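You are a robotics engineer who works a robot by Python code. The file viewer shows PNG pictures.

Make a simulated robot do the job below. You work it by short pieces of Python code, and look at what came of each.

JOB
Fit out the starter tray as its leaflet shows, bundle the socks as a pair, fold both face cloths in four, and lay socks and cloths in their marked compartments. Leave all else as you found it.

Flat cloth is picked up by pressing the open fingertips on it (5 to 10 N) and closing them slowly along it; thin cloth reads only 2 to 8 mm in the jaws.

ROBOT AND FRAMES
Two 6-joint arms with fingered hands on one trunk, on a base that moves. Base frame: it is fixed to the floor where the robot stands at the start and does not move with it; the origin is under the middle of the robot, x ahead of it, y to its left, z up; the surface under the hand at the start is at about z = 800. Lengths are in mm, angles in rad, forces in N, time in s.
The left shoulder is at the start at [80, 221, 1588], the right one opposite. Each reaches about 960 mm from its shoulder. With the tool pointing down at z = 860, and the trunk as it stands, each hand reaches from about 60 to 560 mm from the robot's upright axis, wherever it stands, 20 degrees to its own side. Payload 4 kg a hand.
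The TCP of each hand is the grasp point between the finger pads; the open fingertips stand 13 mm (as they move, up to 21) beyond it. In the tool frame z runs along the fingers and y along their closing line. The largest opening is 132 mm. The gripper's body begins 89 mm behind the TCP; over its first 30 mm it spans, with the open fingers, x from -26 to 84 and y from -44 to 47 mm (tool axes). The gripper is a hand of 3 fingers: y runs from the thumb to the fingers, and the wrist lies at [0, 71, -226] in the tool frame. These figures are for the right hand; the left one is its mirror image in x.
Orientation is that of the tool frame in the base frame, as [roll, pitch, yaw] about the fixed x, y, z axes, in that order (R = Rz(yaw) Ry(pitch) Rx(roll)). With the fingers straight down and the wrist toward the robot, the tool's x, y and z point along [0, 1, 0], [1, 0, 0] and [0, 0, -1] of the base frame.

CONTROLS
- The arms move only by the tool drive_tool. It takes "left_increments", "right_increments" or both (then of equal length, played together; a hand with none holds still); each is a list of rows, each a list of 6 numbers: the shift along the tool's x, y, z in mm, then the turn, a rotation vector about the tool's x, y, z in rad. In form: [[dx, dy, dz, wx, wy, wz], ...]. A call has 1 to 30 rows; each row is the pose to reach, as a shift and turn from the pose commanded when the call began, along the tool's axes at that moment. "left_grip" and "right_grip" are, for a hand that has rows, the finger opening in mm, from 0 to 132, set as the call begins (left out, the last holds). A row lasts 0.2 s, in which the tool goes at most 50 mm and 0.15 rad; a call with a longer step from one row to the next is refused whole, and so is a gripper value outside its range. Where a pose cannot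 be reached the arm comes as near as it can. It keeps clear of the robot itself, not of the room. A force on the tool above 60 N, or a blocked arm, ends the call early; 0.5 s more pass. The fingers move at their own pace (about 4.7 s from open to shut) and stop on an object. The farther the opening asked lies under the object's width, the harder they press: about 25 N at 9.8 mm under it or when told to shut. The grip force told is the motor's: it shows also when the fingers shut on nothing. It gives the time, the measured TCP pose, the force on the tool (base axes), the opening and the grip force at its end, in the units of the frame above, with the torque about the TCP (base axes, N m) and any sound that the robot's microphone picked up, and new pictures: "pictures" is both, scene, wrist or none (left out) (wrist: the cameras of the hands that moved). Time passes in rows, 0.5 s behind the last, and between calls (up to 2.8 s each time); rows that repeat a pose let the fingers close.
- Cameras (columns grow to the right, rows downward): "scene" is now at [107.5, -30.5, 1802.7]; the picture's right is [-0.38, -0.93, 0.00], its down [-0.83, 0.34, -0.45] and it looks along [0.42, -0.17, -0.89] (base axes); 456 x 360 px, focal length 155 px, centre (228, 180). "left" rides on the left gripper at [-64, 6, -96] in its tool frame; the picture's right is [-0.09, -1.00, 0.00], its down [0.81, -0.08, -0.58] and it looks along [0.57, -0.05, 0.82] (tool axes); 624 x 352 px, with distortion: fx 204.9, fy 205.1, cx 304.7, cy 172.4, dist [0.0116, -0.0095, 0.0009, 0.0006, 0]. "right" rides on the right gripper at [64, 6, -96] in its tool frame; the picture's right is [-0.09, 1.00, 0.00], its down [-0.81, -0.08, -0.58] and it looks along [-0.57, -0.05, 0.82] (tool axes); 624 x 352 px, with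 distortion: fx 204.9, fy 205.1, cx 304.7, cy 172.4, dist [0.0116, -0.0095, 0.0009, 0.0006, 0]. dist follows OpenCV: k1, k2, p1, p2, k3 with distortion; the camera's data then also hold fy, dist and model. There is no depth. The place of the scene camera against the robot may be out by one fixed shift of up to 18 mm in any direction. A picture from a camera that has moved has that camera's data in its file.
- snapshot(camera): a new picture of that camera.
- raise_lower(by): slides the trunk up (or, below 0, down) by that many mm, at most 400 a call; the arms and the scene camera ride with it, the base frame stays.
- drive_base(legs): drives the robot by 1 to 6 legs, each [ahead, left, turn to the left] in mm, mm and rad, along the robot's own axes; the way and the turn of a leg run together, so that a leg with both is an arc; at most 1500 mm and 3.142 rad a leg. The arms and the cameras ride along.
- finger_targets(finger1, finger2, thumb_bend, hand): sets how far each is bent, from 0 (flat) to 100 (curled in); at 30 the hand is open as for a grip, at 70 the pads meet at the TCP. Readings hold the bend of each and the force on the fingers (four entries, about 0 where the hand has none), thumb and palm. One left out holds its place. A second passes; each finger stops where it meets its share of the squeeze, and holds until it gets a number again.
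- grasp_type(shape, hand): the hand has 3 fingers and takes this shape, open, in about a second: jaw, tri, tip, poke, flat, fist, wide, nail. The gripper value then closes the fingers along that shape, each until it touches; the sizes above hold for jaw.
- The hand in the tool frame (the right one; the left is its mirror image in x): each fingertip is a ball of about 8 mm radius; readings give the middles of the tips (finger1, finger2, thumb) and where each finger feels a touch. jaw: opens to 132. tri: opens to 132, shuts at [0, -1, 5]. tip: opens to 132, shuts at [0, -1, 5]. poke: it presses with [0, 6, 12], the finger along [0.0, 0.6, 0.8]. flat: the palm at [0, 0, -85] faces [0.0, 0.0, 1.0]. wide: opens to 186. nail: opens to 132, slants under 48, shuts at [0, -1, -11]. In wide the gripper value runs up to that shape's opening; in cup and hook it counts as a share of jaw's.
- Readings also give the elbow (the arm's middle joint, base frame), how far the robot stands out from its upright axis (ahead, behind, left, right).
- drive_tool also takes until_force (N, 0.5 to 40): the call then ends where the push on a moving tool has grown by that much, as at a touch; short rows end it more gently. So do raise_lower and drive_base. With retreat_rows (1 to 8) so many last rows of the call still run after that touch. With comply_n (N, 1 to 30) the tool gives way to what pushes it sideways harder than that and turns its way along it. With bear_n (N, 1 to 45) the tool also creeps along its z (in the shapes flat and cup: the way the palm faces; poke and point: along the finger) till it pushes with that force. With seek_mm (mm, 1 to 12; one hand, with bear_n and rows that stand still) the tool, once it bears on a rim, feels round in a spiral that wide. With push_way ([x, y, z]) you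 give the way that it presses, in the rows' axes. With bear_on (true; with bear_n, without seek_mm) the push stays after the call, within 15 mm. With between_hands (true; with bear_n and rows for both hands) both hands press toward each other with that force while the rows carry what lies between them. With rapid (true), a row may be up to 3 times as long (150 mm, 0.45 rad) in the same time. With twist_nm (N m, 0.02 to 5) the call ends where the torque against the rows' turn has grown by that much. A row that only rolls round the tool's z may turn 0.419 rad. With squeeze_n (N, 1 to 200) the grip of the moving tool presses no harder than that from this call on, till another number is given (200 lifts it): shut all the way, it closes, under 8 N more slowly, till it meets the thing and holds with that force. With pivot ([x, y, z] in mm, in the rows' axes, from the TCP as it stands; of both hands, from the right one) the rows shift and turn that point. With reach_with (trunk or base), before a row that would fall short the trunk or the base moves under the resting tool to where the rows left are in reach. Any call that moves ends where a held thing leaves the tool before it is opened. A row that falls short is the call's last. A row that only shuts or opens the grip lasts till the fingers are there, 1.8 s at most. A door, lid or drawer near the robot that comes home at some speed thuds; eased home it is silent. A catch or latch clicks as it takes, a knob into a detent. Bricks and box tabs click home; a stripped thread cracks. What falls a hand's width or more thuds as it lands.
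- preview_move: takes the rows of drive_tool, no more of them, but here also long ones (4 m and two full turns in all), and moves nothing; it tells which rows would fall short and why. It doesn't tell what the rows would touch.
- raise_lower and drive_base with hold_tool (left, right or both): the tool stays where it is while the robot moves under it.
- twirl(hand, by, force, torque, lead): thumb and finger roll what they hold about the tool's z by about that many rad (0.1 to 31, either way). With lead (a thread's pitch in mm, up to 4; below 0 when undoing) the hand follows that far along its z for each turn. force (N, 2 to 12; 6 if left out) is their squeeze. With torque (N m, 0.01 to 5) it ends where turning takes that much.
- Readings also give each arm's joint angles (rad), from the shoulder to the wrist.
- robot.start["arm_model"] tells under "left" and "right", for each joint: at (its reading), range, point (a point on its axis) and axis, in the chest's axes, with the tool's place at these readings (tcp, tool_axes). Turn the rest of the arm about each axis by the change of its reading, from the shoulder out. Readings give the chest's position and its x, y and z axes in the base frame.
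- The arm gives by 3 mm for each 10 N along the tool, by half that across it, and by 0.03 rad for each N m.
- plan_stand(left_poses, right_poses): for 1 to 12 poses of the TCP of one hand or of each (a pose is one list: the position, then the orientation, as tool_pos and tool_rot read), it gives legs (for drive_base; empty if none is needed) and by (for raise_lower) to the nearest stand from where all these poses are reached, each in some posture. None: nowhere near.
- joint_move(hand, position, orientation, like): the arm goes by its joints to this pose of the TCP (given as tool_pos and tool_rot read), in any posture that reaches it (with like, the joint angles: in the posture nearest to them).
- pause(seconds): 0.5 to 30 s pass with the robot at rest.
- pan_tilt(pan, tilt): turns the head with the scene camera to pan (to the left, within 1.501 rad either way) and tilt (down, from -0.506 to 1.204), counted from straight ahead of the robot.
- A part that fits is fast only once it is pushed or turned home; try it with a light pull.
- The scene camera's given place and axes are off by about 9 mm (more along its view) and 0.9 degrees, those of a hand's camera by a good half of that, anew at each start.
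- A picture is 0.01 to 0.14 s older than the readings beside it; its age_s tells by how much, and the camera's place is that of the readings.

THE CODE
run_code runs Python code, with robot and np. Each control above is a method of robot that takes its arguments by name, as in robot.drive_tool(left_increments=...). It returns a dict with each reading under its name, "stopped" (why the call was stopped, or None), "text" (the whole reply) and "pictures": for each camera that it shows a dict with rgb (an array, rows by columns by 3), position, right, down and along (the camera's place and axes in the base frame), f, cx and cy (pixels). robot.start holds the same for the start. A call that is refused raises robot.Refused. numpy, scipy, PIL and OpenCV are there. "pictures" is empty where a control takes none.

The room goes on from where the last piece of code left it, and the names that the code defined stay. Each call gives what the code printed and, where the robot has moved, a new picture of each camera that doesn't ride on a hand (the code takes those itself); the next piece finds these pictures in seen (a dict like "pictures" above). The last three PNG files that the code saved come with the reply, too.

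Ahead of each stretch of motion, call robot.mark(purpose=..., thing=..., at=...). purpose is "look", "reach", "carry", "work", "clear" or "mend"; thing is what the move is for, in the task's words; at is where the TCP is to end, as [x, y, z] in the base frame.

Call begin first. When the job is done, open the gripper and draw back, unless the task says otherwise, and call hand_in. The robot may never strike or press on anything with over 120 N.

Request:
begin()

```text
The code runs in /workdir/runs/start0.
time: 0.0
left_tool_pos: [678.2, 75.2, 1117.8]
left_tool_rot: [3.14, 0.0, 1.571]
left_force: [0.0, 0.0, 0.0]
left_moment: [0.0, 0.0, 0.0]
left_grip_width: 131.8
left_grasp_force: 0.1
left_shape: jaw
left_bend: [30.0, 30.0, 30.0]
left_finger forces: [0.0, 0.0, 0.1, 0.0, 0.1, 0.0]
left_fingertips: [[-11.9, 74.0, 4.2], [11.6, 74.2, 4.5], [-0.2, -75.9, 4.5]]
left_joint angles: [-0.215, 1.136, 0.0, 0.194, 0.15, -2.009, 0.229]
left_elbow: [428.0, 145.0, 1464.0]
right_tool_pos: [478.9, -363.1, 907.3]
right_tool_rot: [-3.14, -0.002, 1.571]
right_force: [0.0, 0.0, 0.0]
right_moment: [0.0, 0.0, 0.0]
right_grip_width: 131.8
right_grasp_force: 0.0
right_shape: jaw
right_bend: [30.0, 30.0, 30.0]
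right_finger forces: [0.0, 0.0, 0.0, 0.0, 0.0, 0.0]
right_fingertips: [[12.4, 73.9, 4.2], [-12.1, 73.7, 4.8], [-0.1, -74.9, 4.4]]
right_joint angles: [0.295, 0.342, 0.0, 1.009, -0.208, -2.016, -0.319]
right_elbow: [235.0, -268.0, 1247.0]
trunk travel left (down, up): [-840.0, 0.0]
robot x, y, heading: [-0.1, -2.5, 0.005]
stands out: [810.0, 290.0, 300.0, 410.0]
chest position: [5.5, -1.3, 1587.4]
chest axes: [[1.0, 0.0, -0.0035], [0.0, 1.0, 0.0008], [0.0035, -0.0008, 1.0]]
head pan, tilt: [-0.387, 1.101]
at 0 s; pictures: scene
```

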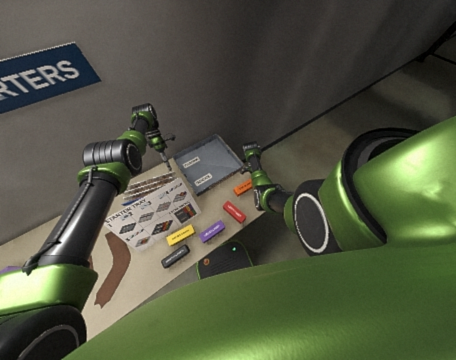

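```python
import numpy as np, cv2
from PIL import Image
print(robot.start.keys())
print(robot.start['arm_model'])
def save(p,name,s=2):
    im=Image.fromarray(p['rgb']); im=im.resize((im.width*s,im.height*s),Image.LANCZOS); im.save(name)
P={}
for c in ['scene','left','right']:
    r=robot.snapshot(camera=c)
    P[c]=r['pictures'][c]
    print(c,{k:v for k,v in P[c].items() if k!='rgb'})
    save(P[c],c+'.png',3 if c=='scene' else 2)
```

```text
dict_keys(['stopped', 'text', 'time', 'left_tool_pos', 'left_tool_rot', 'left_force', 'left_moment', 'left_grip_width', 'left_grasp_force', 'left_shape', 'left_bend', 'left_finger forces', 'left_fingertips', 'left_joint angles', 'left_elbow', 'right_tool_pos', 'right_tool_rot', 'right_force', 'right_moment', 'right_grip_width', 'right_grasp_force', 'right_shape', 'right_bend', 'right_finger forces', 'right_fingertips', 'right_joint angles', 'right_elbow', 'trunk travel left (down, up)', 'robot x, y, heading', 'stands out', 'chest position', 'chest axes', 'head pan, tilt', 'pictures', 'arm_model'])
{'left': {'at': [-0.2145, 1.13691, 0.0, 0.19408, 0.1508, -2.008, 0.22934], 'range': [[-1.8675, 1.8675], [-1.15192, 2.16421], [0.0, 0.0], [0.03491, 2.56563], [-2.86234, 2.86234], [-2.00713, 2.00713], [-3.00197, 3.00197]], 'point': [[74.2, 222.2, 103.8], [74.5, 222.1, 0.2], [174.4, 200.3, -46.7], [423.0, 146.2, -121.7], [518.3, 125.4, -184.3], [739.2, 77.3, -238.7], [694.7, 77.3, -292.7]], 'axis': [[-0.0035, 0.0008, 1.0], [-0.2128, -0.9771, 0.0], [0.0, 0.0, 0.0], [-0.2128, -0.9771, 0.0], [-0.95, 0.2069, 0.234], [-0.176, -0.9735, 0.1461], [0.636, 0.0008, 0.7717]], 'slides': [False, False, False, False, False, False, False], 'tcp': [670.5, 77.0, -464.9], 'tool_axes': [[0.0007, 1.0, -0.0016], [1.0, -0.0006, 0.0088], [0.0088, -0.0016, -1.0]]},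 'right': {'at': [0.29496, 0.34208, 0.0, 1.0081, -0.20787, -2.01551, -0.31992], 'range': [[-1.8675, 1.8675], [-1.15192, 2.16421], [0.0, 0.0], [0.03491, 2.56563], [-2.86234, 2.86234], [-2.00713, 2.00713], [-3.00197, 3.00197]], 'point': [[74.2, -219.5, 104.2], [74.5, -219.6, 0.6], [111.0, -230.6, -105.3], [230.3, -266.8, -339.4], [324.7, -295.5, -400.0], [542.0, -361.5, -450.1], [497.3, -361.5, -504.0]], 'axis': [[0.0035, -0.0008, -1.0], [-0.2907, -0.9568, -0.0002], [0.0, 0.0, 0.0], [-0.2907, -0.9568, -0.0002], [0.9344, -0.2838, -0.2154], [-0.2419, -0.9492, 0.2013], [-0.6382, -0.0007, -0.7699]], 'slides': [False, False, False, False, False, False, False], 'tcp': [472.7, -361.6, -676.1], 'tool_axes': [[-0.0003, 1.0, -0.0007], [1.0, 0.0003, 0.006], [0.006, -0.0007, -1.0]]}}
scene {'position': array([ 107.5,  -30.5, 1802.7]), 'right': array([-3.775e-01, -9.260e-01,  6.000e-04]), 'down': array([-0.8275,  0.3371, -0.449 ]), 'along': array([ 0.4156, -0.17  , -0.8935]), 'f': 155.2, 'cx': 228.0, 'cy': 180.0, 'age_s': 0.016}
left {'position': array([ 683.9,   10.8, 1214.4]), 'right': array([-0.9958, -0.092 , -0.0026]), 'down': array([-0.0767,  0.8139,  0.5758]), 'along': array([-0.0509,  0.5736, -0.8176]), 'f': 204.9, 'cx': 304.7, 'cy': 172.4, 'fy': 205.1, 'dist': array([ 0.0116, -0.0095,  0.0009,  0.0006,  0.    ]), 'model': 'radial', 'age_s': 0.047}
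right {'position': array([ 485.4, -299.1, 1003.6]), 'right': array([ 9.957e-01, -9.270e-02, -5.000e-04]), 'down': array([-0.0757, -0.8159,  0.5733]), 'along': array([-0.0535, -0.5707, -0.8194]), 'f': 204.9, 'cx': 304.7, 'cy': 172.4, 'fy': 205.1, 'dist': array([ 0.0116, -0.0095,  0.0009,  0.0006,  0.    ]), 'model': 'radial', 'age_s': 0.025}
at 0 s; pictures: scene.png, left.png, right.png
```

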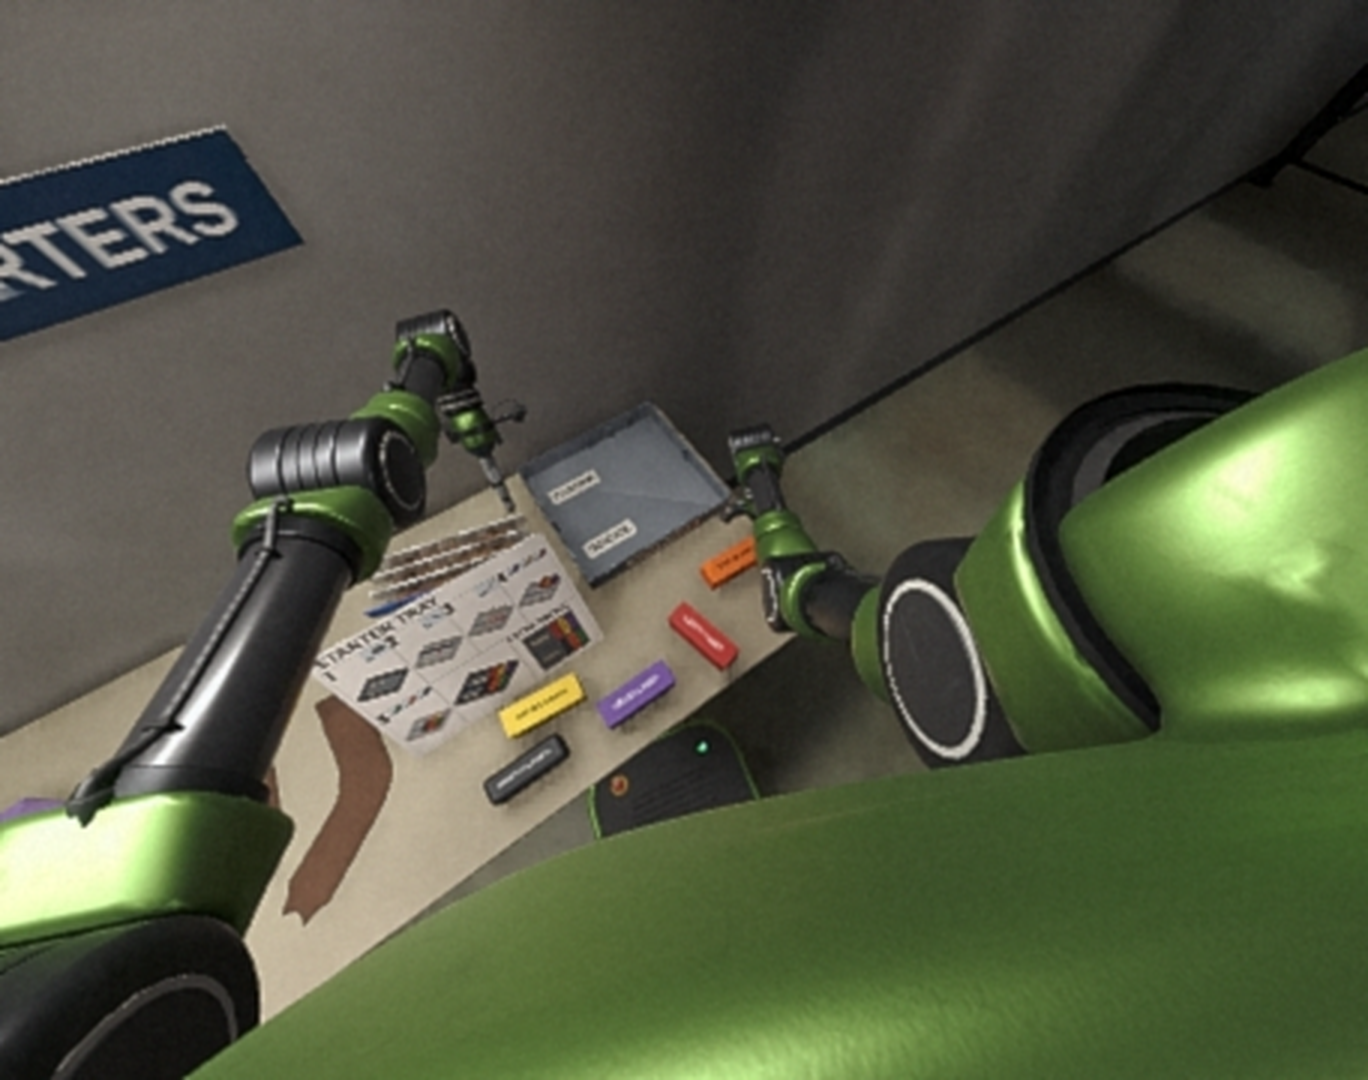

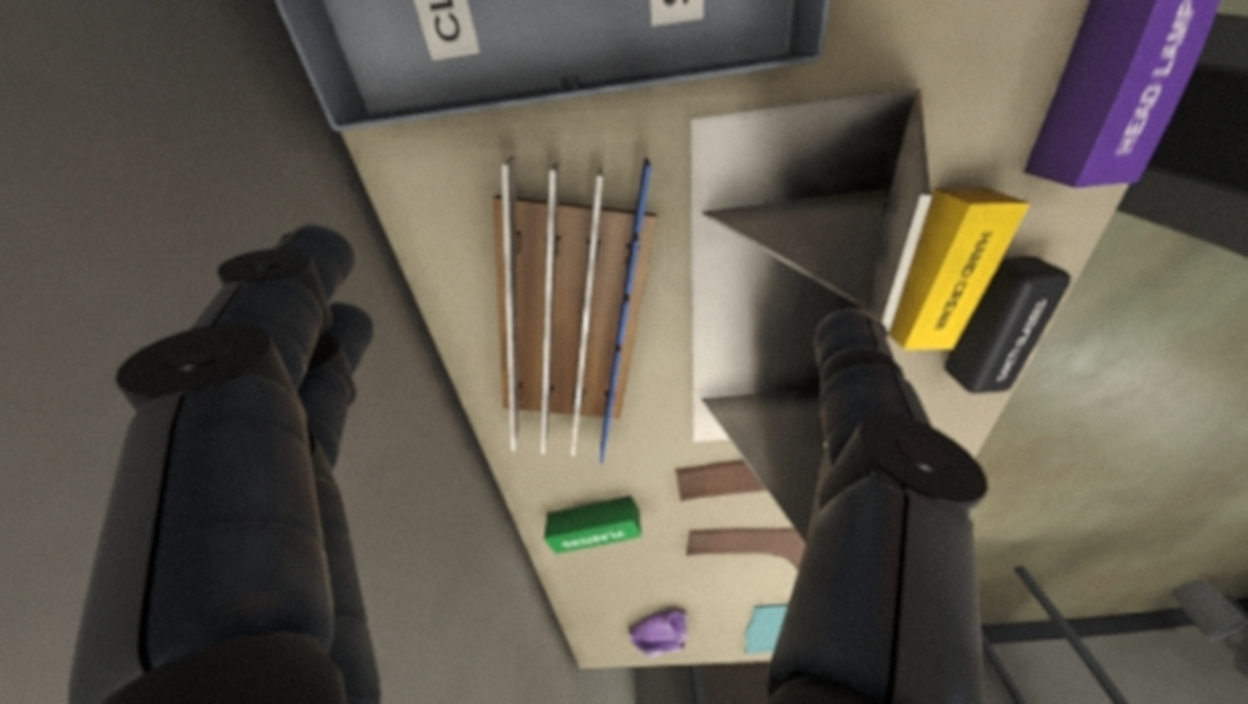

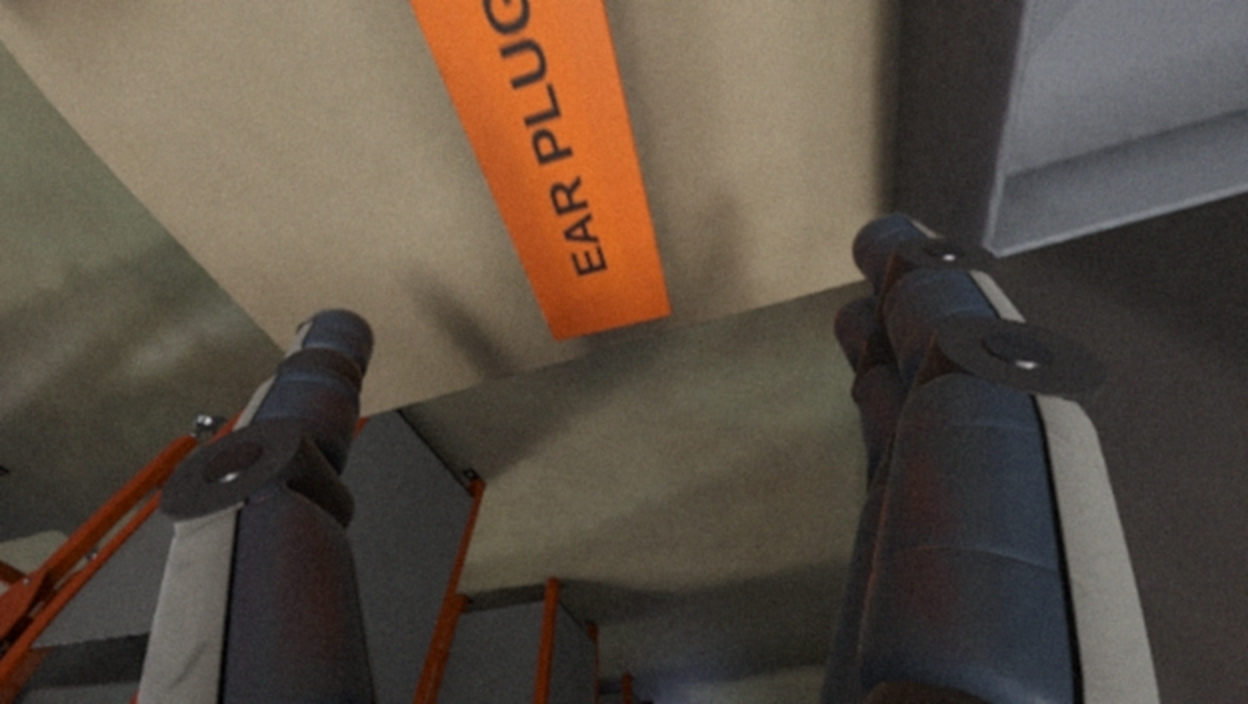

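```python
def avg(c,n=12):
    ps=[robot.snapshot(camera=c)['pictures'][c] for i in range(n)]
    p=dict(ps[0]); p['rgb']=np.clip(np.mean([q['rgb'].astype(float) for q in ps],0),0,255).astype(np.uint8)
    return p
def crop(p,box,name,s=6,sharp=0):
    im=Image.fromarray(p['rgb']).crop(box); im=im.resize((im.width*s,im.height*s),Image.LANCZOS)
    if sharp:
        a=np.array(im).astype(float); b=cv2.GaussianBlur(a,(0,0),s*0.9); im=Image.fromarray(np.clip(a+sharp*(a-b),0,255).astype(np.uint8))
    im.save(name)
S0=avg('scene',16); L0=avg('left',8); R0=avg('right',8)
crop(S0,(95,160,215,270),'a.png',10,0.8)
crop(S0,(150,120,270,260),'b.png',8,0.8)
crop(L0,(130,0,430,250),'c.png',4,0.8)
```

```text
at 0 s; pictures: a.png, b.png, c.png
```

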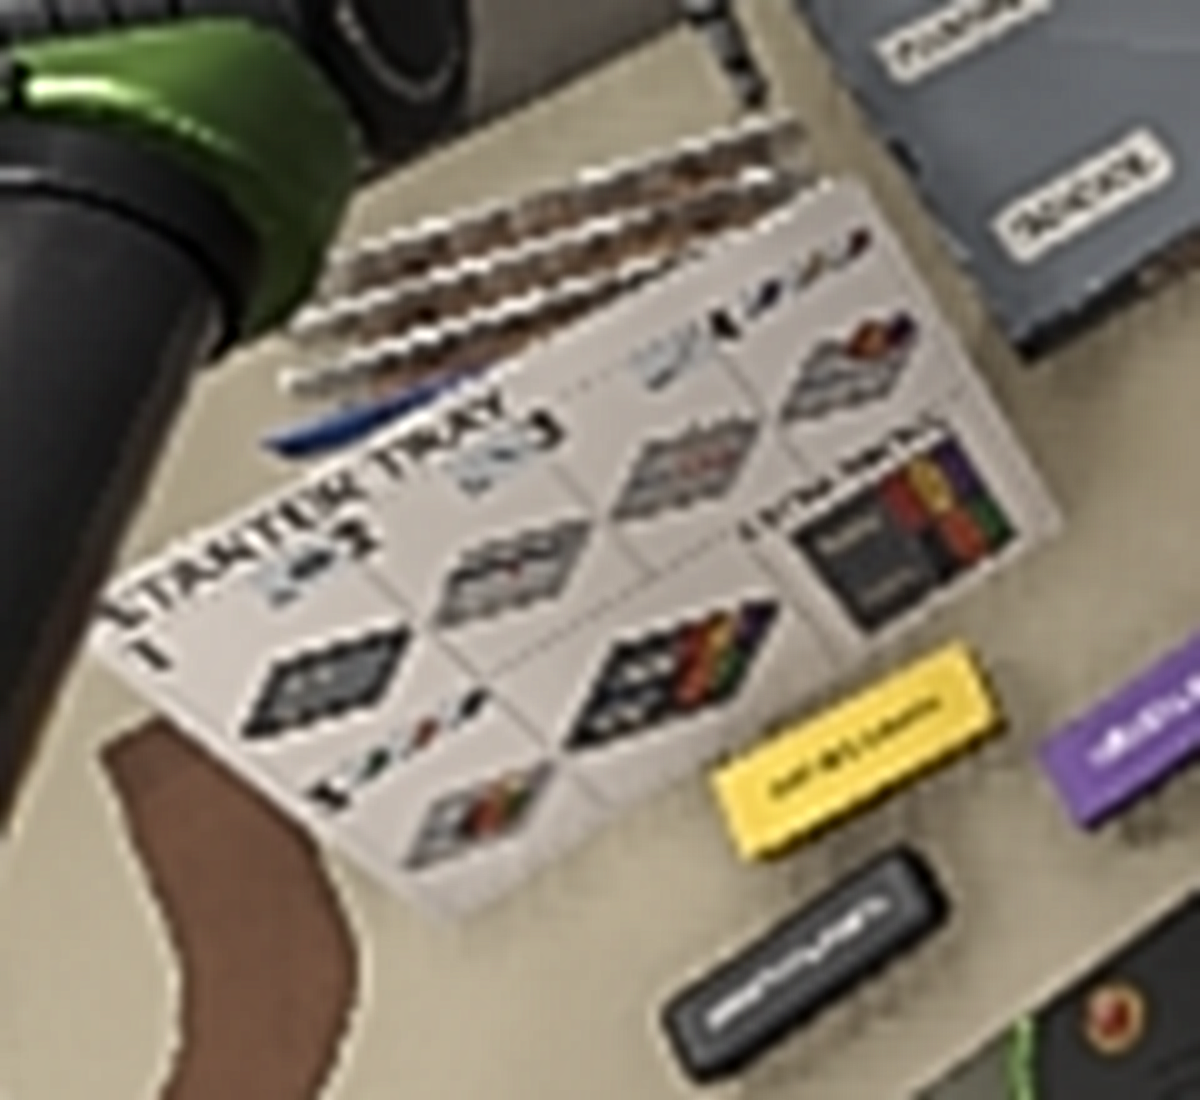

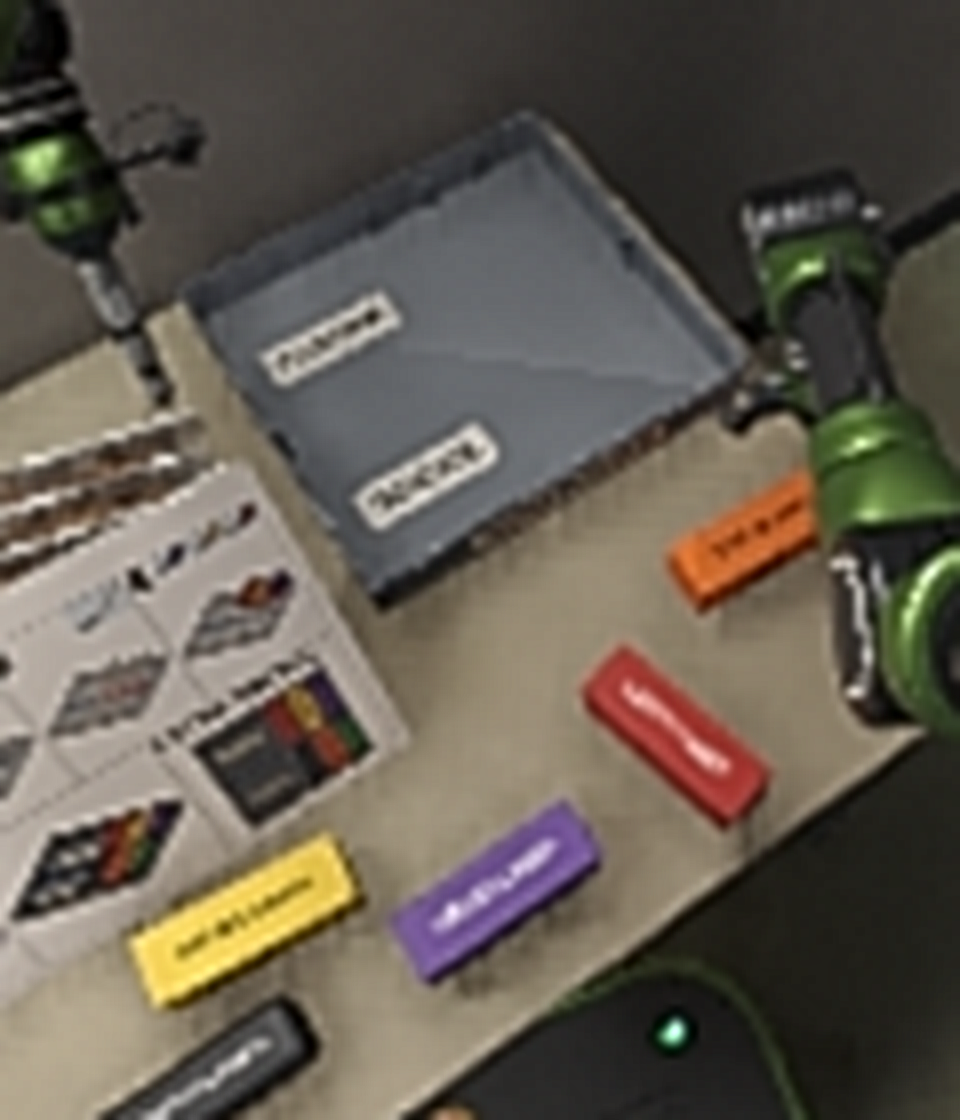

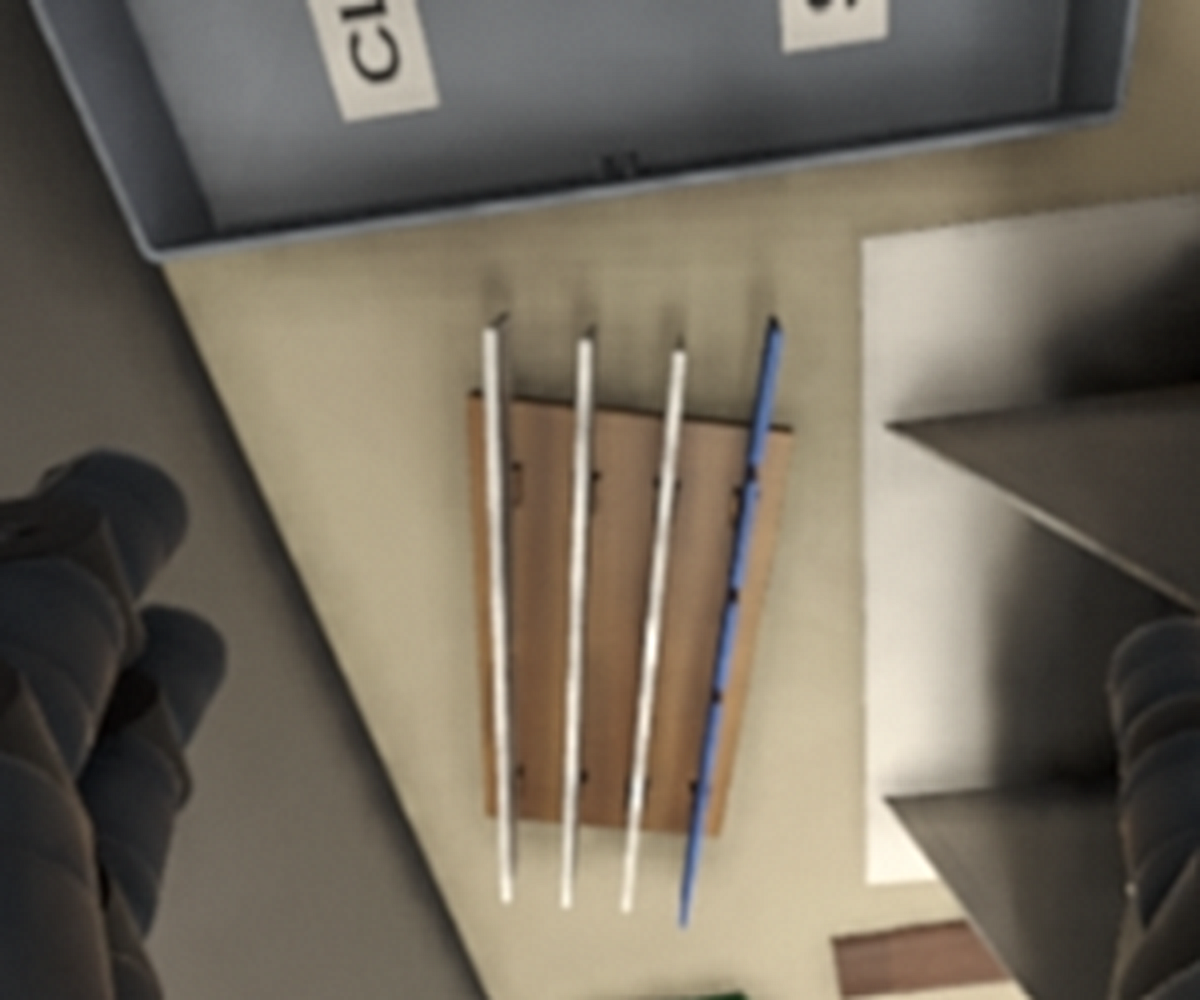

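```python
from scipy.spatial.transform import Rotation as Rot
from PIL import ImageDraw
def camR(p): 
    M=np.array([p['right'],p['down'],p['along']]).T
    u,s,vt=np.linalg.svd(M); return u@vt
def Kd(p):
    K=np.array([[p['f'],0,p['cx']],[0,p.get('fy',p['f']),p['cy']],[0,0,1.]]); d=np.array(p.get('dist',np.zeros(5)),float); return K,d
def proj(p,X):
    X=np.atleast_2d(np.array(X,float)); c=(X-p['position'])@camR(p); K,d=Kd(p)
    z=np.where(c[:,2]>1,c[:,2],np.nan); x=c[:,0]/z; y=c[:,1]/z; r2=x*x+y*y
    r2c=np.minimum(r2,4.0)
    k=1+d[0]*r2c+d[1]*r2c**2
    xd=x*k+2*d[2]*x*y+d[3]*(r2+2*x*x); yd=y*k+d[2]*(r2+2*y*y)+2*d[3]*x*y
    return np.c_[K[0,0]*xd+K[0,2],K[1,1]*yd+K[1,2]]
def ray(p,u,v):
    K,d=Kd(p); n=cv2.undistortPointsIter(np.array([[[u,v]]],float),K,d,None,None,(3,50,1e-9))[0,0]
    r=camR(p)@np.array([n[0],n[1],1]); return r/np.linalg.norm(r)
def bp(p,u,v,z=800):
    r=ray(p,u,v); t=(z-p['position'][2])/r[2]; return p['position']+t*r
def tri(obs):
    A=np.zeros((3,3)); b=np.zeros(3)
    for p,u,v in obs:
        r=ray(p,u,v); M=np.eye(3)-np.outer(r,r); A+=M; b+=M@p['position']
    X=np.linalg.solve(A,b); return X,[np.round(proj(p,X)[0]-[u,v],1) for p,u,v in obs]
def top(p,xr,yr,z,name=None,s=2,grid=50,pts=()):
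    # picture up = +x, left = +y
    H=int((xr[1]-xr[0])*s); W=int((yr[1]-yr[0])*s)
    xs=xr[1]-(np.arange(H)+.5)/s; ys=yr[1]-(np.arange(W)+.5)/s
    Y,X=np.meshgrid(ys,xs); uv=proj(p,np.c_[X.ravel(),Y.ravel(),np.full(X.size,z)])
    uv=np.nan_to_num(uv,nan=-99).astype(np.float32)-0.5
    im=cv2.remap(p['rgb'],uv[:,0].reshape(H,W),uv[:,1].reshape(H,W),cv2.INTER_CUBIC)
    raw=im.copy()
    I=Image.fromarray(im); D=ImageDraw.Draw(I,'RGBA')
    if grid:
        for x in np.arange(np.ceil(xr[0]/grid)*grid,xr[1],grid):
            r=(xr[1]-x)*s; D.line([(0,r),(W,r)],fill=(0,255,255,70)); D.text((2,r-11),'%d'%x,fill=(255,255,0))
        for y in np.arange(np.ceil(yr[0]/grid)*grid,yr[1],grid):
            c=(yr[1]-y)*s; D.line([(c,0),(c,H)],fill=(0,255,255,70)); D.text((c+2,2),'%d'%y,fill=(255,255,0))
    for q in pts:
        c=(yr[1]-q[1])*s; r=(xr[1]-q[0])*s; D.ellipse([c-3,r-3,c+3,r+3],outline=(255,0,0))
    if name: I.save(name)
    return raw
robot.mark(purpose='look',thing='socks and face cloths',at=[678,75,1118])
r=robot.pan_tilt(pan=0.45,tilt=1.101)
S1=avg('scene',10)
save(S1,'a.png',3)
top(S0,(300,950),(-500,700),800,'b.png',1.2)
top(L0,(300,950),(-200,1200),800,'c.png',1.0)
```

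```text
at 2 s; pictures: scene, a.png, b.png, c.png
```

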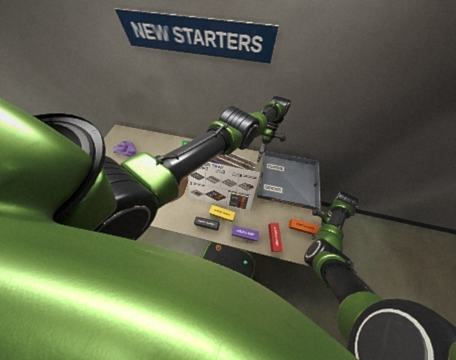

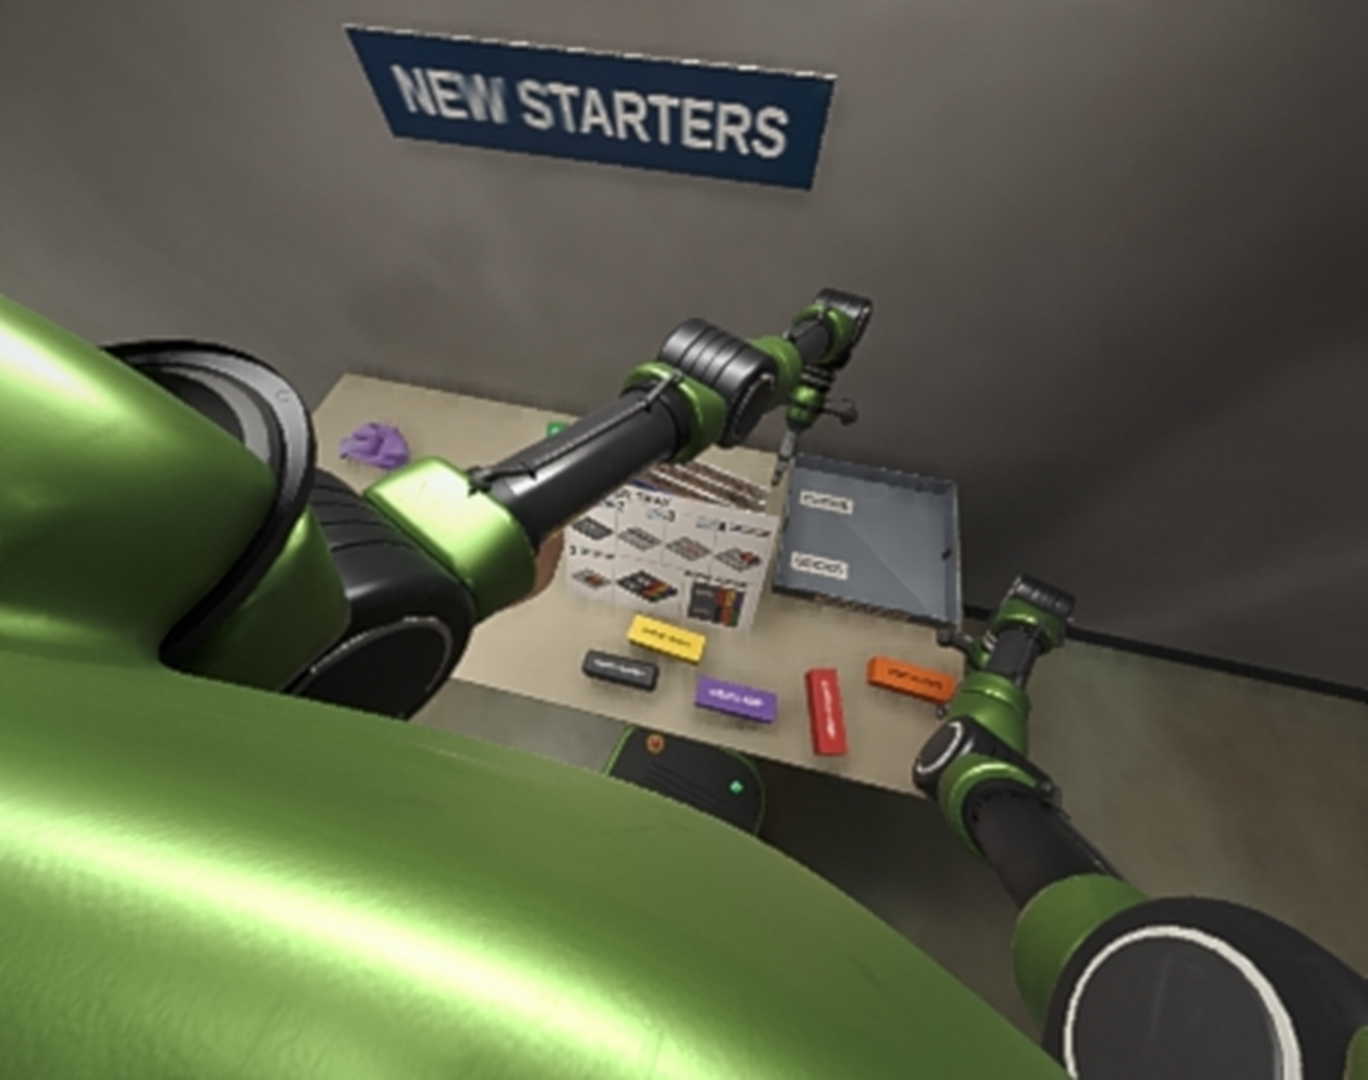

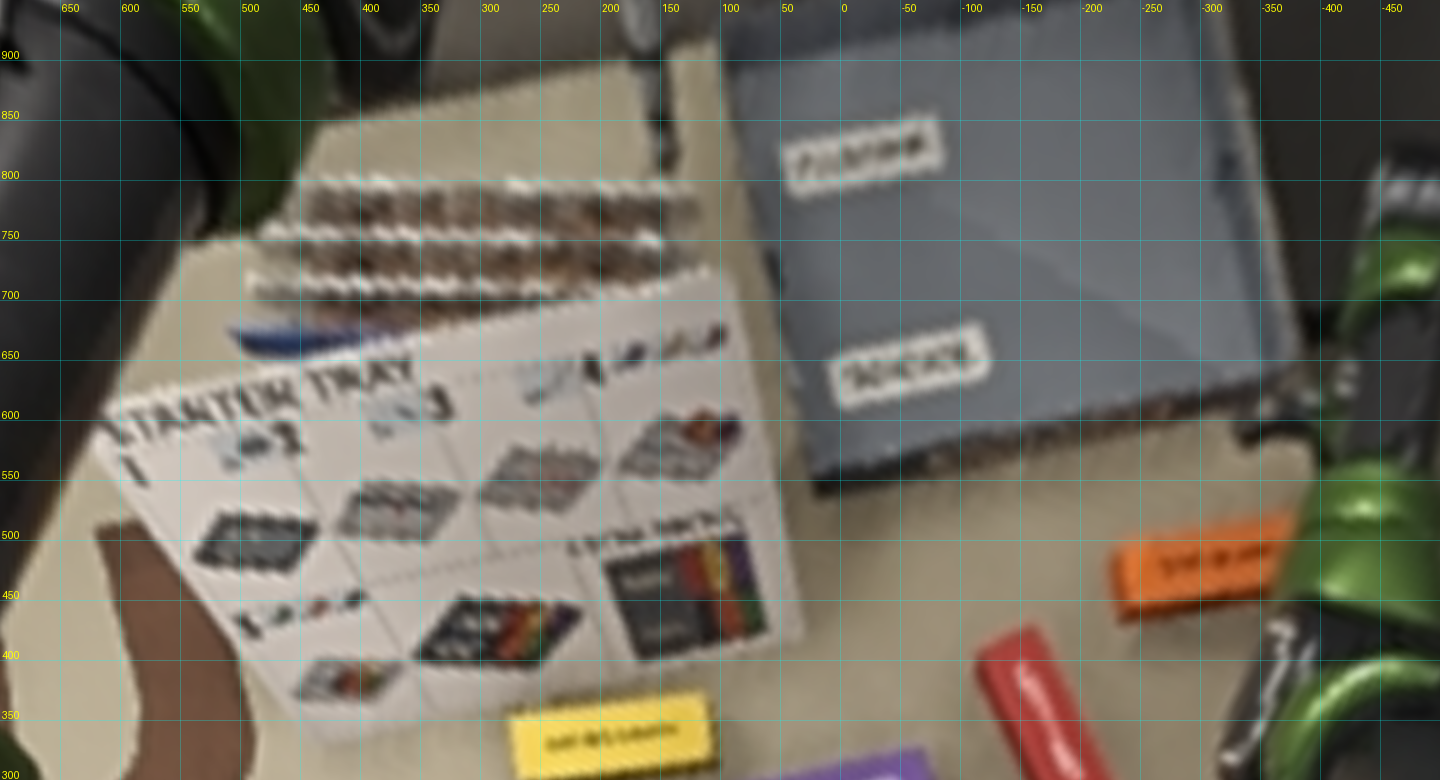

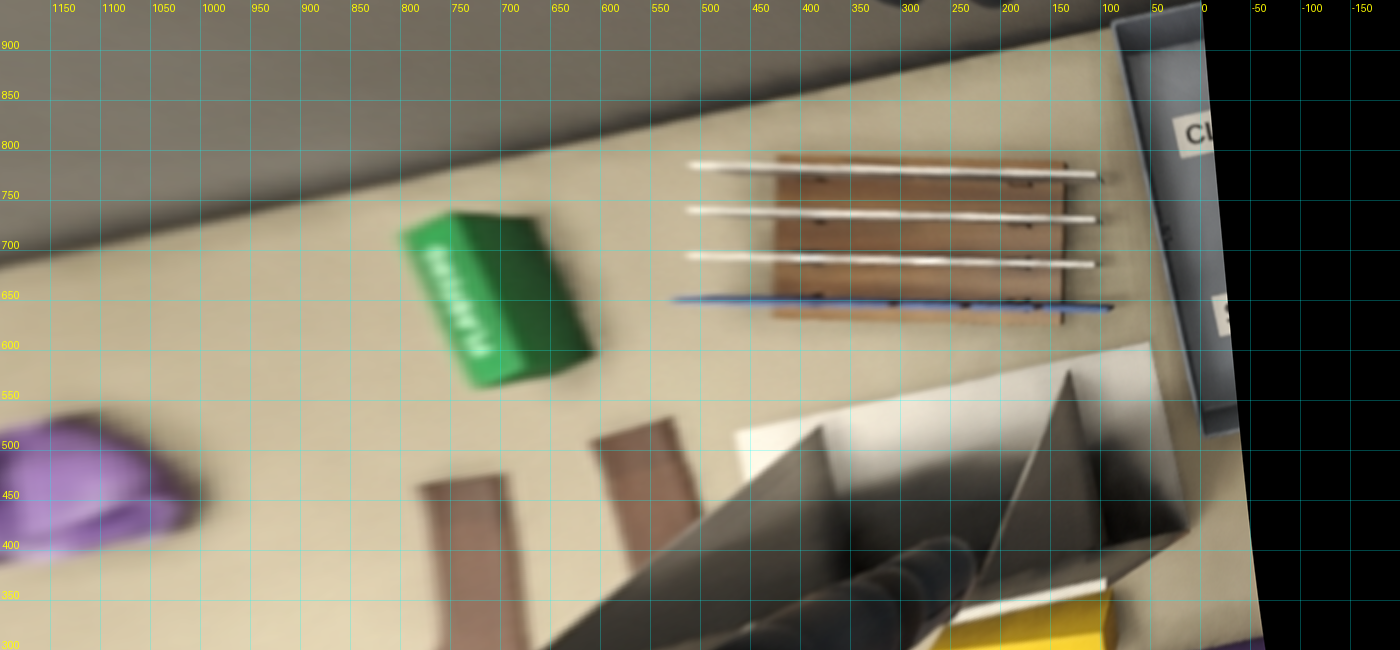

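```python
top(S0,(-100,1000),(-500,1000),800,'a.png',1.0,100)
top(S1,(-100,1000),(-500,1500),800,'b.png',0.8,100)
top(L0,(-100,1000),(-200,1600),800,'c.png',0.8,100)
print({k:v for k,v in S1.items() if k!='rgb'})
```

```text
{'position': array([ 105.5,   32.1, 1802.8]), 'right': array([ 0.4366, -0.8997, -0.0022]), 'down': array([-0.804 , -0.389 , -0.4497]), 'along': array([ 0.4037,  0.1981, -0.8932]), 'f': 155.2, 'cx': 228.0, 'cy': 180.0, 'age_s': 0.038}
at 2 s; pictures: a.png, b.png, c.png
```

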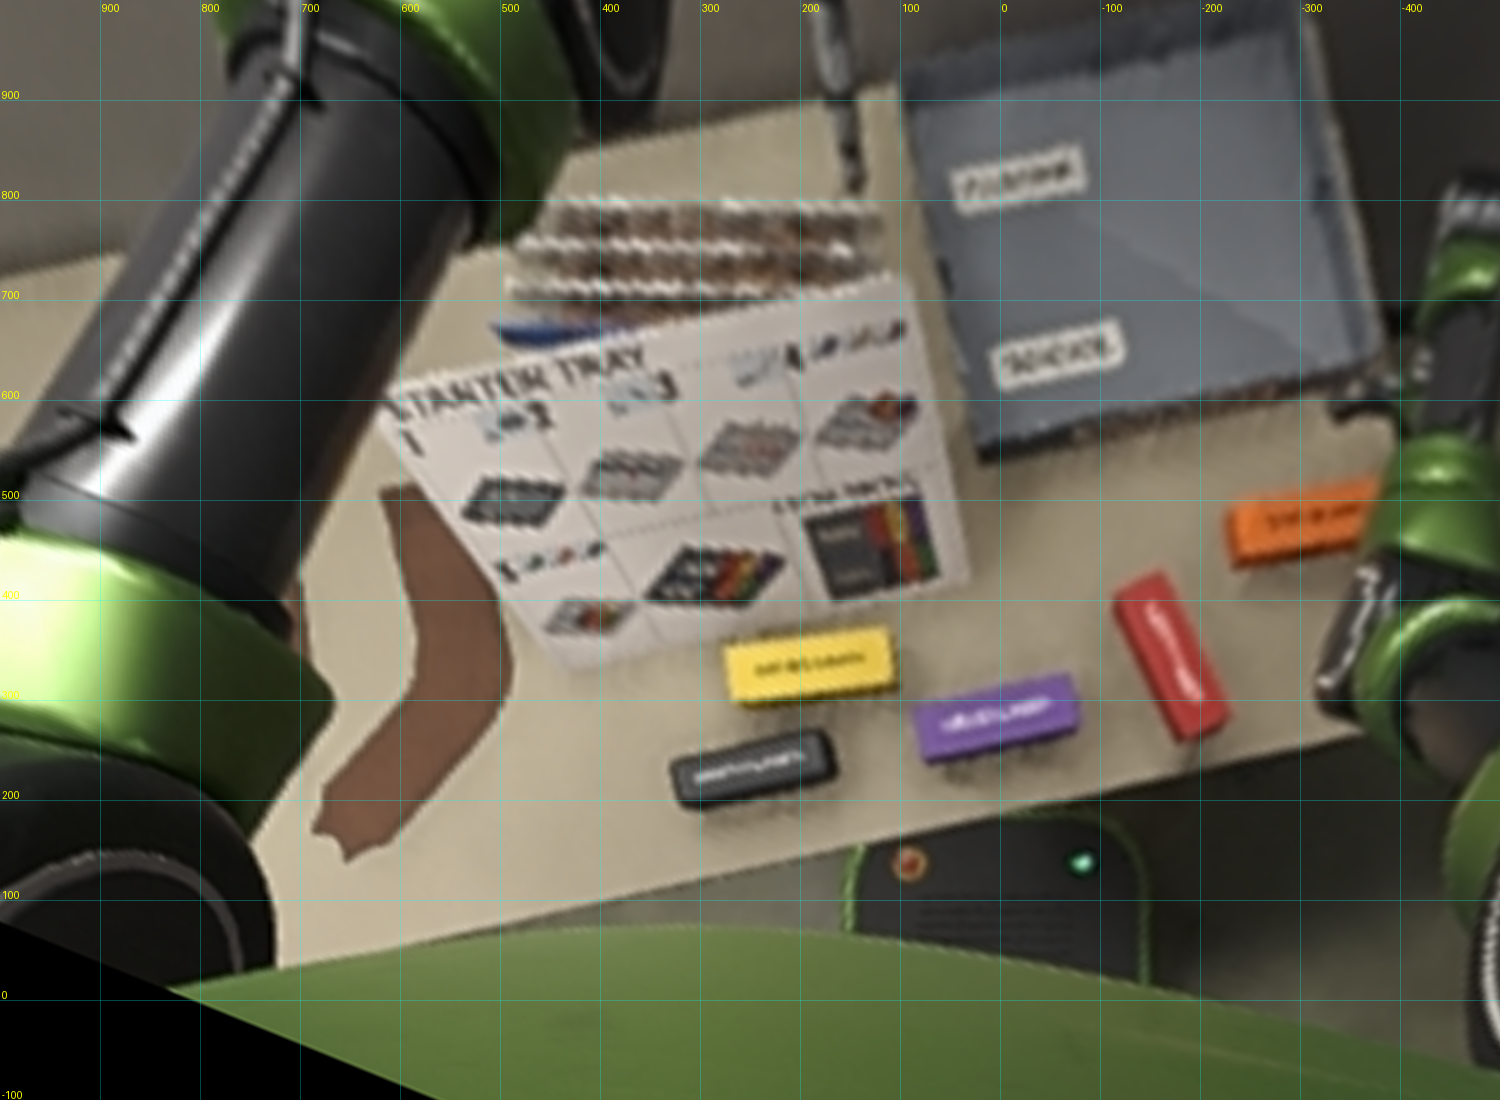

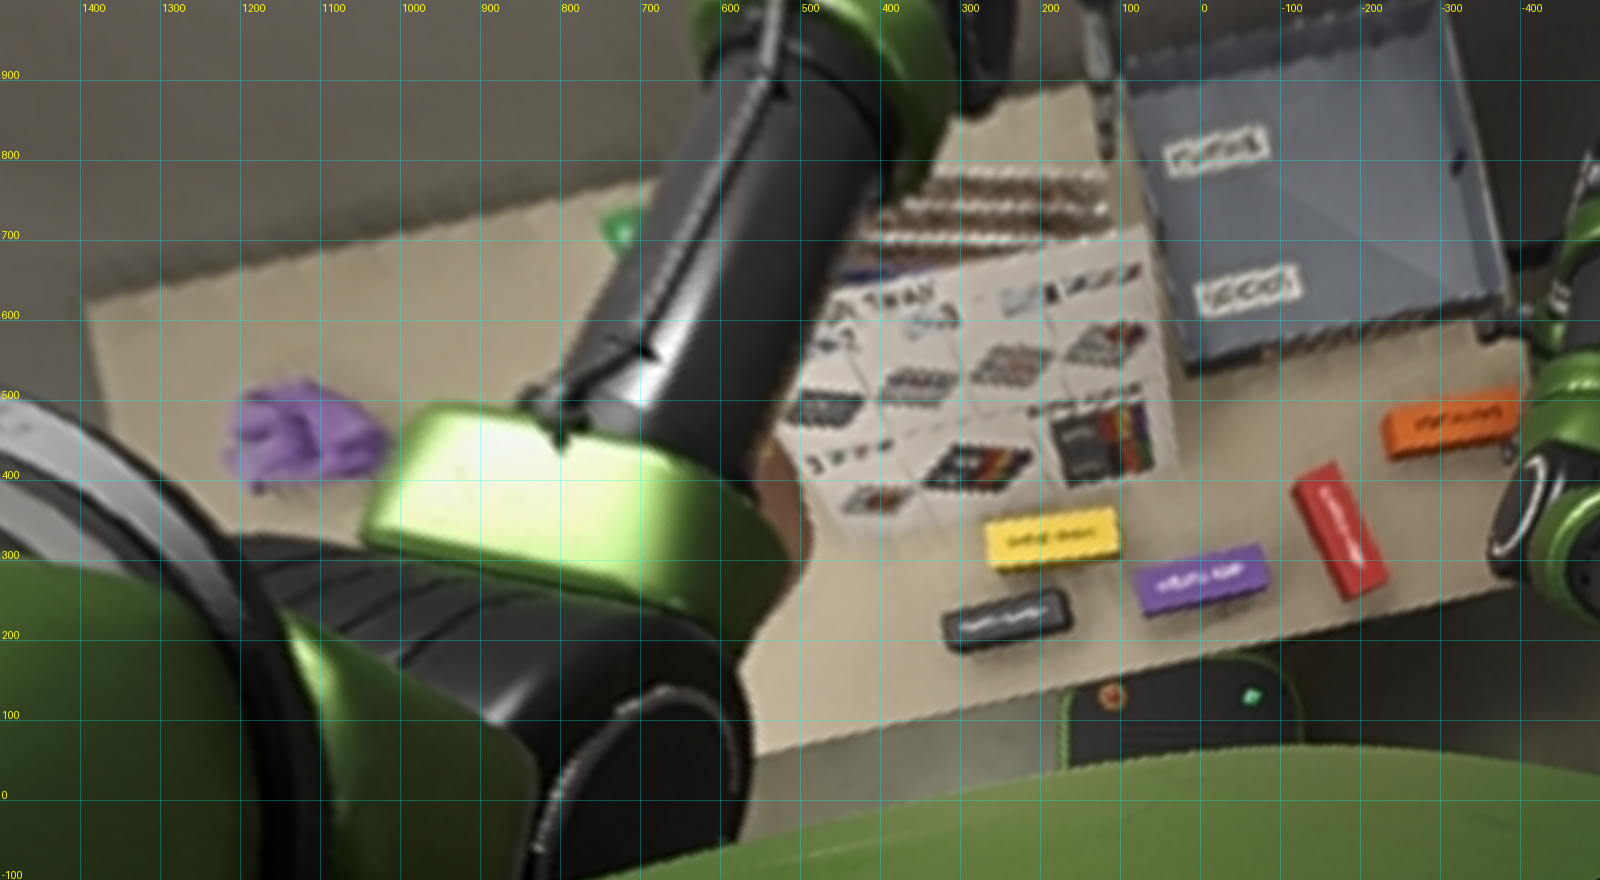

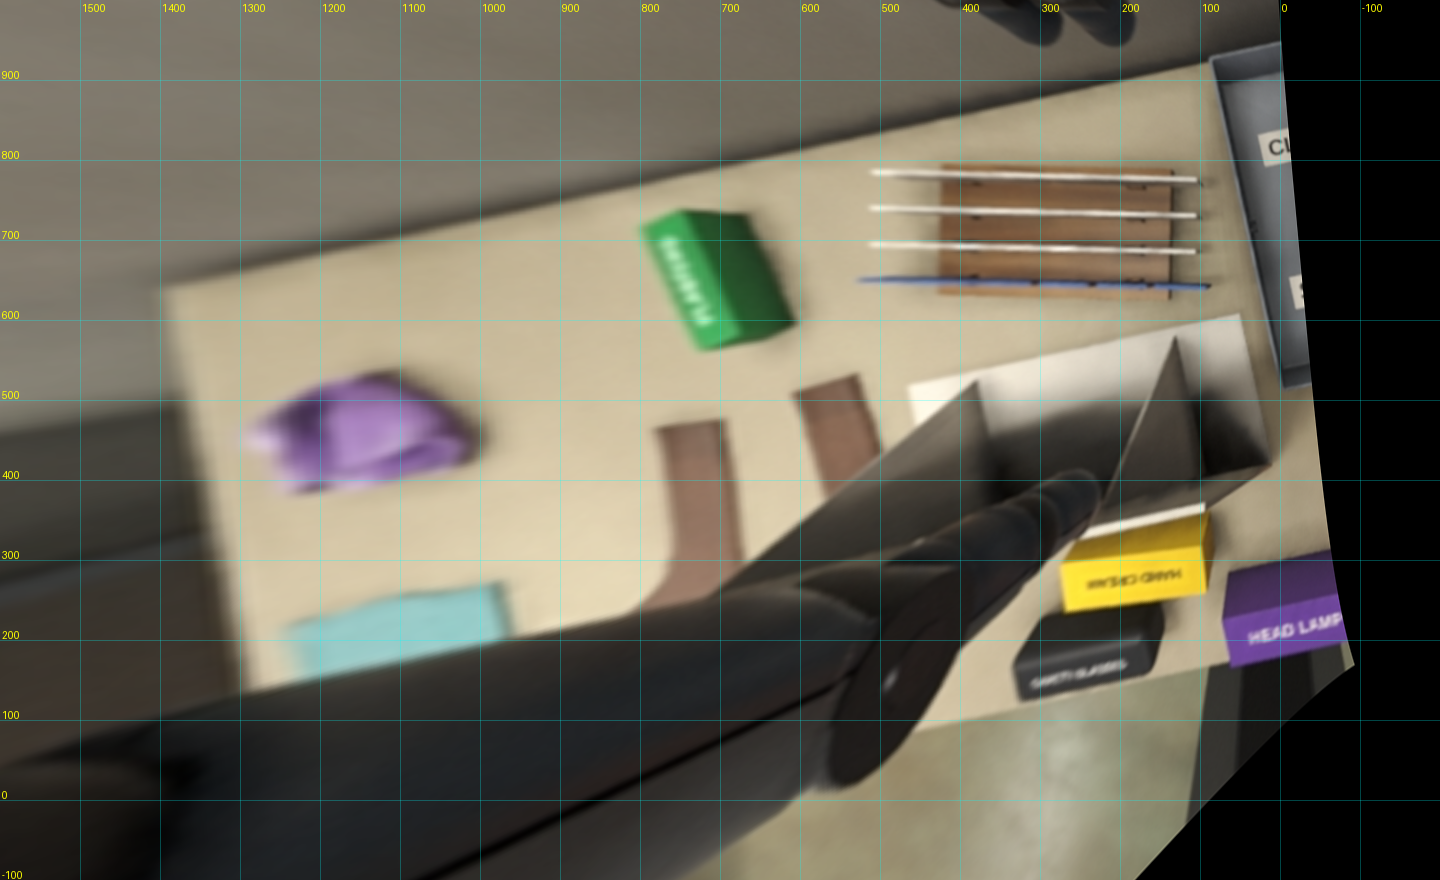

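```python
from scipy.optimize import least_squares
np.set_printoptions(precision=3,suppress=True,linewidth=160)
AM=robot.start['arm_model']
ST=dict(r)   # last readings
def upd(r):
    global ST
    for k,v in r.items():
        if k not in('pictures','text'): ST[k]=v
    return r
def rpy2R(a): return Rot.from_euler('xyz',a).as_matrix()
def R2rpy(R): return Rot.from_matrix(R).as_euler('xyz')
def orth(M):
    u,s,vt=np.linalg.svd(M); return u@vt
def chest(st=None):
    st=st or ST
    return np.array(st['chest position'],float),orth(np.array(st['chest axes'],float).T)
def rodr(a,t):
    K=np.array([[0,-a[2],a[1]],[a[2],0,-a[0]],[-a[1],a[0],0]]); return np.eye(3)+np.sin(t)*K+(1-np.cos(t))*K@K
AMn={h:dict(at=np.array(AM[h]['at']),pt=np.array(AM[h]['point']),ax=[np.array(a)/(np.linalg.norm(a) or 1) for a in AM[h]['axis']],tcp=np.array(AM[h]['tcp']),R=orth(np.array(AM[h]['tool_axes']).T),rg=np.array(AM[h]['range'])) for h in AM}
def fk(h,q,ch=None,full=False):
    m=AMn[h]; cp,cR=ch or chest(); R=cR.copy(); t=cp.copy(); pts=[]
    for i in range(7):
        pts.append(R@m['pt'][i]+t)
        if i==2: continue
        Ri=rodr(m['ax'][i],q[i]-m['at'][i]); t=t+R@(m['pt'][i]-Ri@m['pt'][i]); R=R@Ri
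    P=R@m['tcp']+t; RR=R@m['R']
    return (P,RR,np.array(pts)) if full else (P,RR)
IDX=[0,1,3,4,5,6]
def ik(h,P,R,q0=None,ch=None):
    m=AMn[h]; q0=np.array(ST[h+'_joint angles'] if q0 is None else q0,float); ch=ch or chest()
    lo=m['rg'][IDX,0]; hi=m['rg'][IDX,1]
    def f(x):
        q=np.zeros(7); q[IDX]=x; p,r=fk(h,q,ch); return np.r_[p-P,200*Rot.from_matrix(r@R.T).as_rotvec()]
    s=least_squares(f,np.clip(q0[IDX],lo+1e-4,hi-1e-4),bounds=(lo,hi),max_nfev=60)
    q=np.zeros(7); q[IDX]=s.x; return q,np.linalg.norm(s.fun)
def pose(h): return np.array(ST[h+'_tool_pos'],float),rpy2R(ST[h+'_tool_rot'])
for h in AM: print(h,fk(h,ST[h+'_joint angles'],full=True),pose(h))
def Rdown(yaw):  # tool z down, tool y (thumb->fingers) along heading yaw
    y=np.array([np.cos(yaw),np.sin(yaw),0]); z=np.array([0,0,-1.]); return np.c_[np.cross(y,z),y,z]
print('leaflet TR',tri([(S0,180.5,177.8),(L0,440,162),(S1,260,172)]))
print('leaflet BR',tri([(S0,201.3,213),(L0,459,46),(S1,251,210)]))
for z in (1000,1040,1080): print(z,bp(S0,180.5,177.8,z),bp(S0,103,222,z))
print(bp(S0,201.3,213,805),bp(S0,140,252.5,805))
crop(L0,(330,20,560,300),'a.png',4,0.8)
```

```text
left (array([ 674.448,   76.003, 1120.466]), array([[ 0.001,  1.   ,  0.005],
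       [ 1.   , -0.001,  0.   ],
       [ 0.   ,  0.005, -1.   ]]), array([[  80.063,  220.817, 1691.117],
       [  80.001,  220.8  , 1587.517],
       [ 179.59 ,  199.017, 1539.953],
       [ 427.682,  144.901, 1463.301],
       [ 522.998,  124.05 , 1400.742],
       [ 743.896,   75.836, 1346.437],
       [ 699.218,   75.969, 1292.585]])) (array([ 678.1,   75.1, 1118. ]), array([[-0.   ,  1.   ,  0.002],
       [ 1.   ,  0.   ,  0.   ],
       [ 0.   ,  0.002, -1.   ]]))
right (array([ 476.06 , -362.385,  909.011]), array([[-0.001,  1.   ,  0.002],
       [ 1.   ,  0.001,  0.001],
       [ 0.001,  0.002, -1.   ]]), array([[  80.064, -220.883, 1691.164],
       [  80.001, -220.9  , 1587.564],
       [ 116.325, -231.876, 1481.6  ],
       [ 235.234, -268.024, 1247.294],
       [ 329.293, -296.641, 1186.126],
       [ 546.306, -362.577, 1134.719],
       [ 501.381, -362.539, 1081.006]])) (array([ 479.2, -363.5,  907.1]), array([[-0.   ,  1.   , -0.002],
       [ 1.   ,  0.   ,  0.002],
       [ 0.002, -0.002, -1.   ]]))
leaflet TR (array([ 561.561,   69.403, 1068.707]), [array([-2.1, -0.1]), array([ 16. , -24.2]), array([-1.4, -1.4])])
leaflet BR (array([420.089,  21.534, 803.552]), [array([ 1.2, -1.2]), array([-2.3,  6.5]), array([-0.3,  0.6])])
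1000 [ 598.584   67.77  1000.   ] [ 499.332  496.75  1000.   ]
1040 [ 574.112   62.873 1040.   ] [ 479.806  470.476 1040.   ]
1080 [ 549.641   57.976 1080.   ] [ 460.281  444.203 1080.   ]
[414.737  31.009 805.   ] [327.262 432.831 805.   ]
at 2 s; pictures: a.png
```

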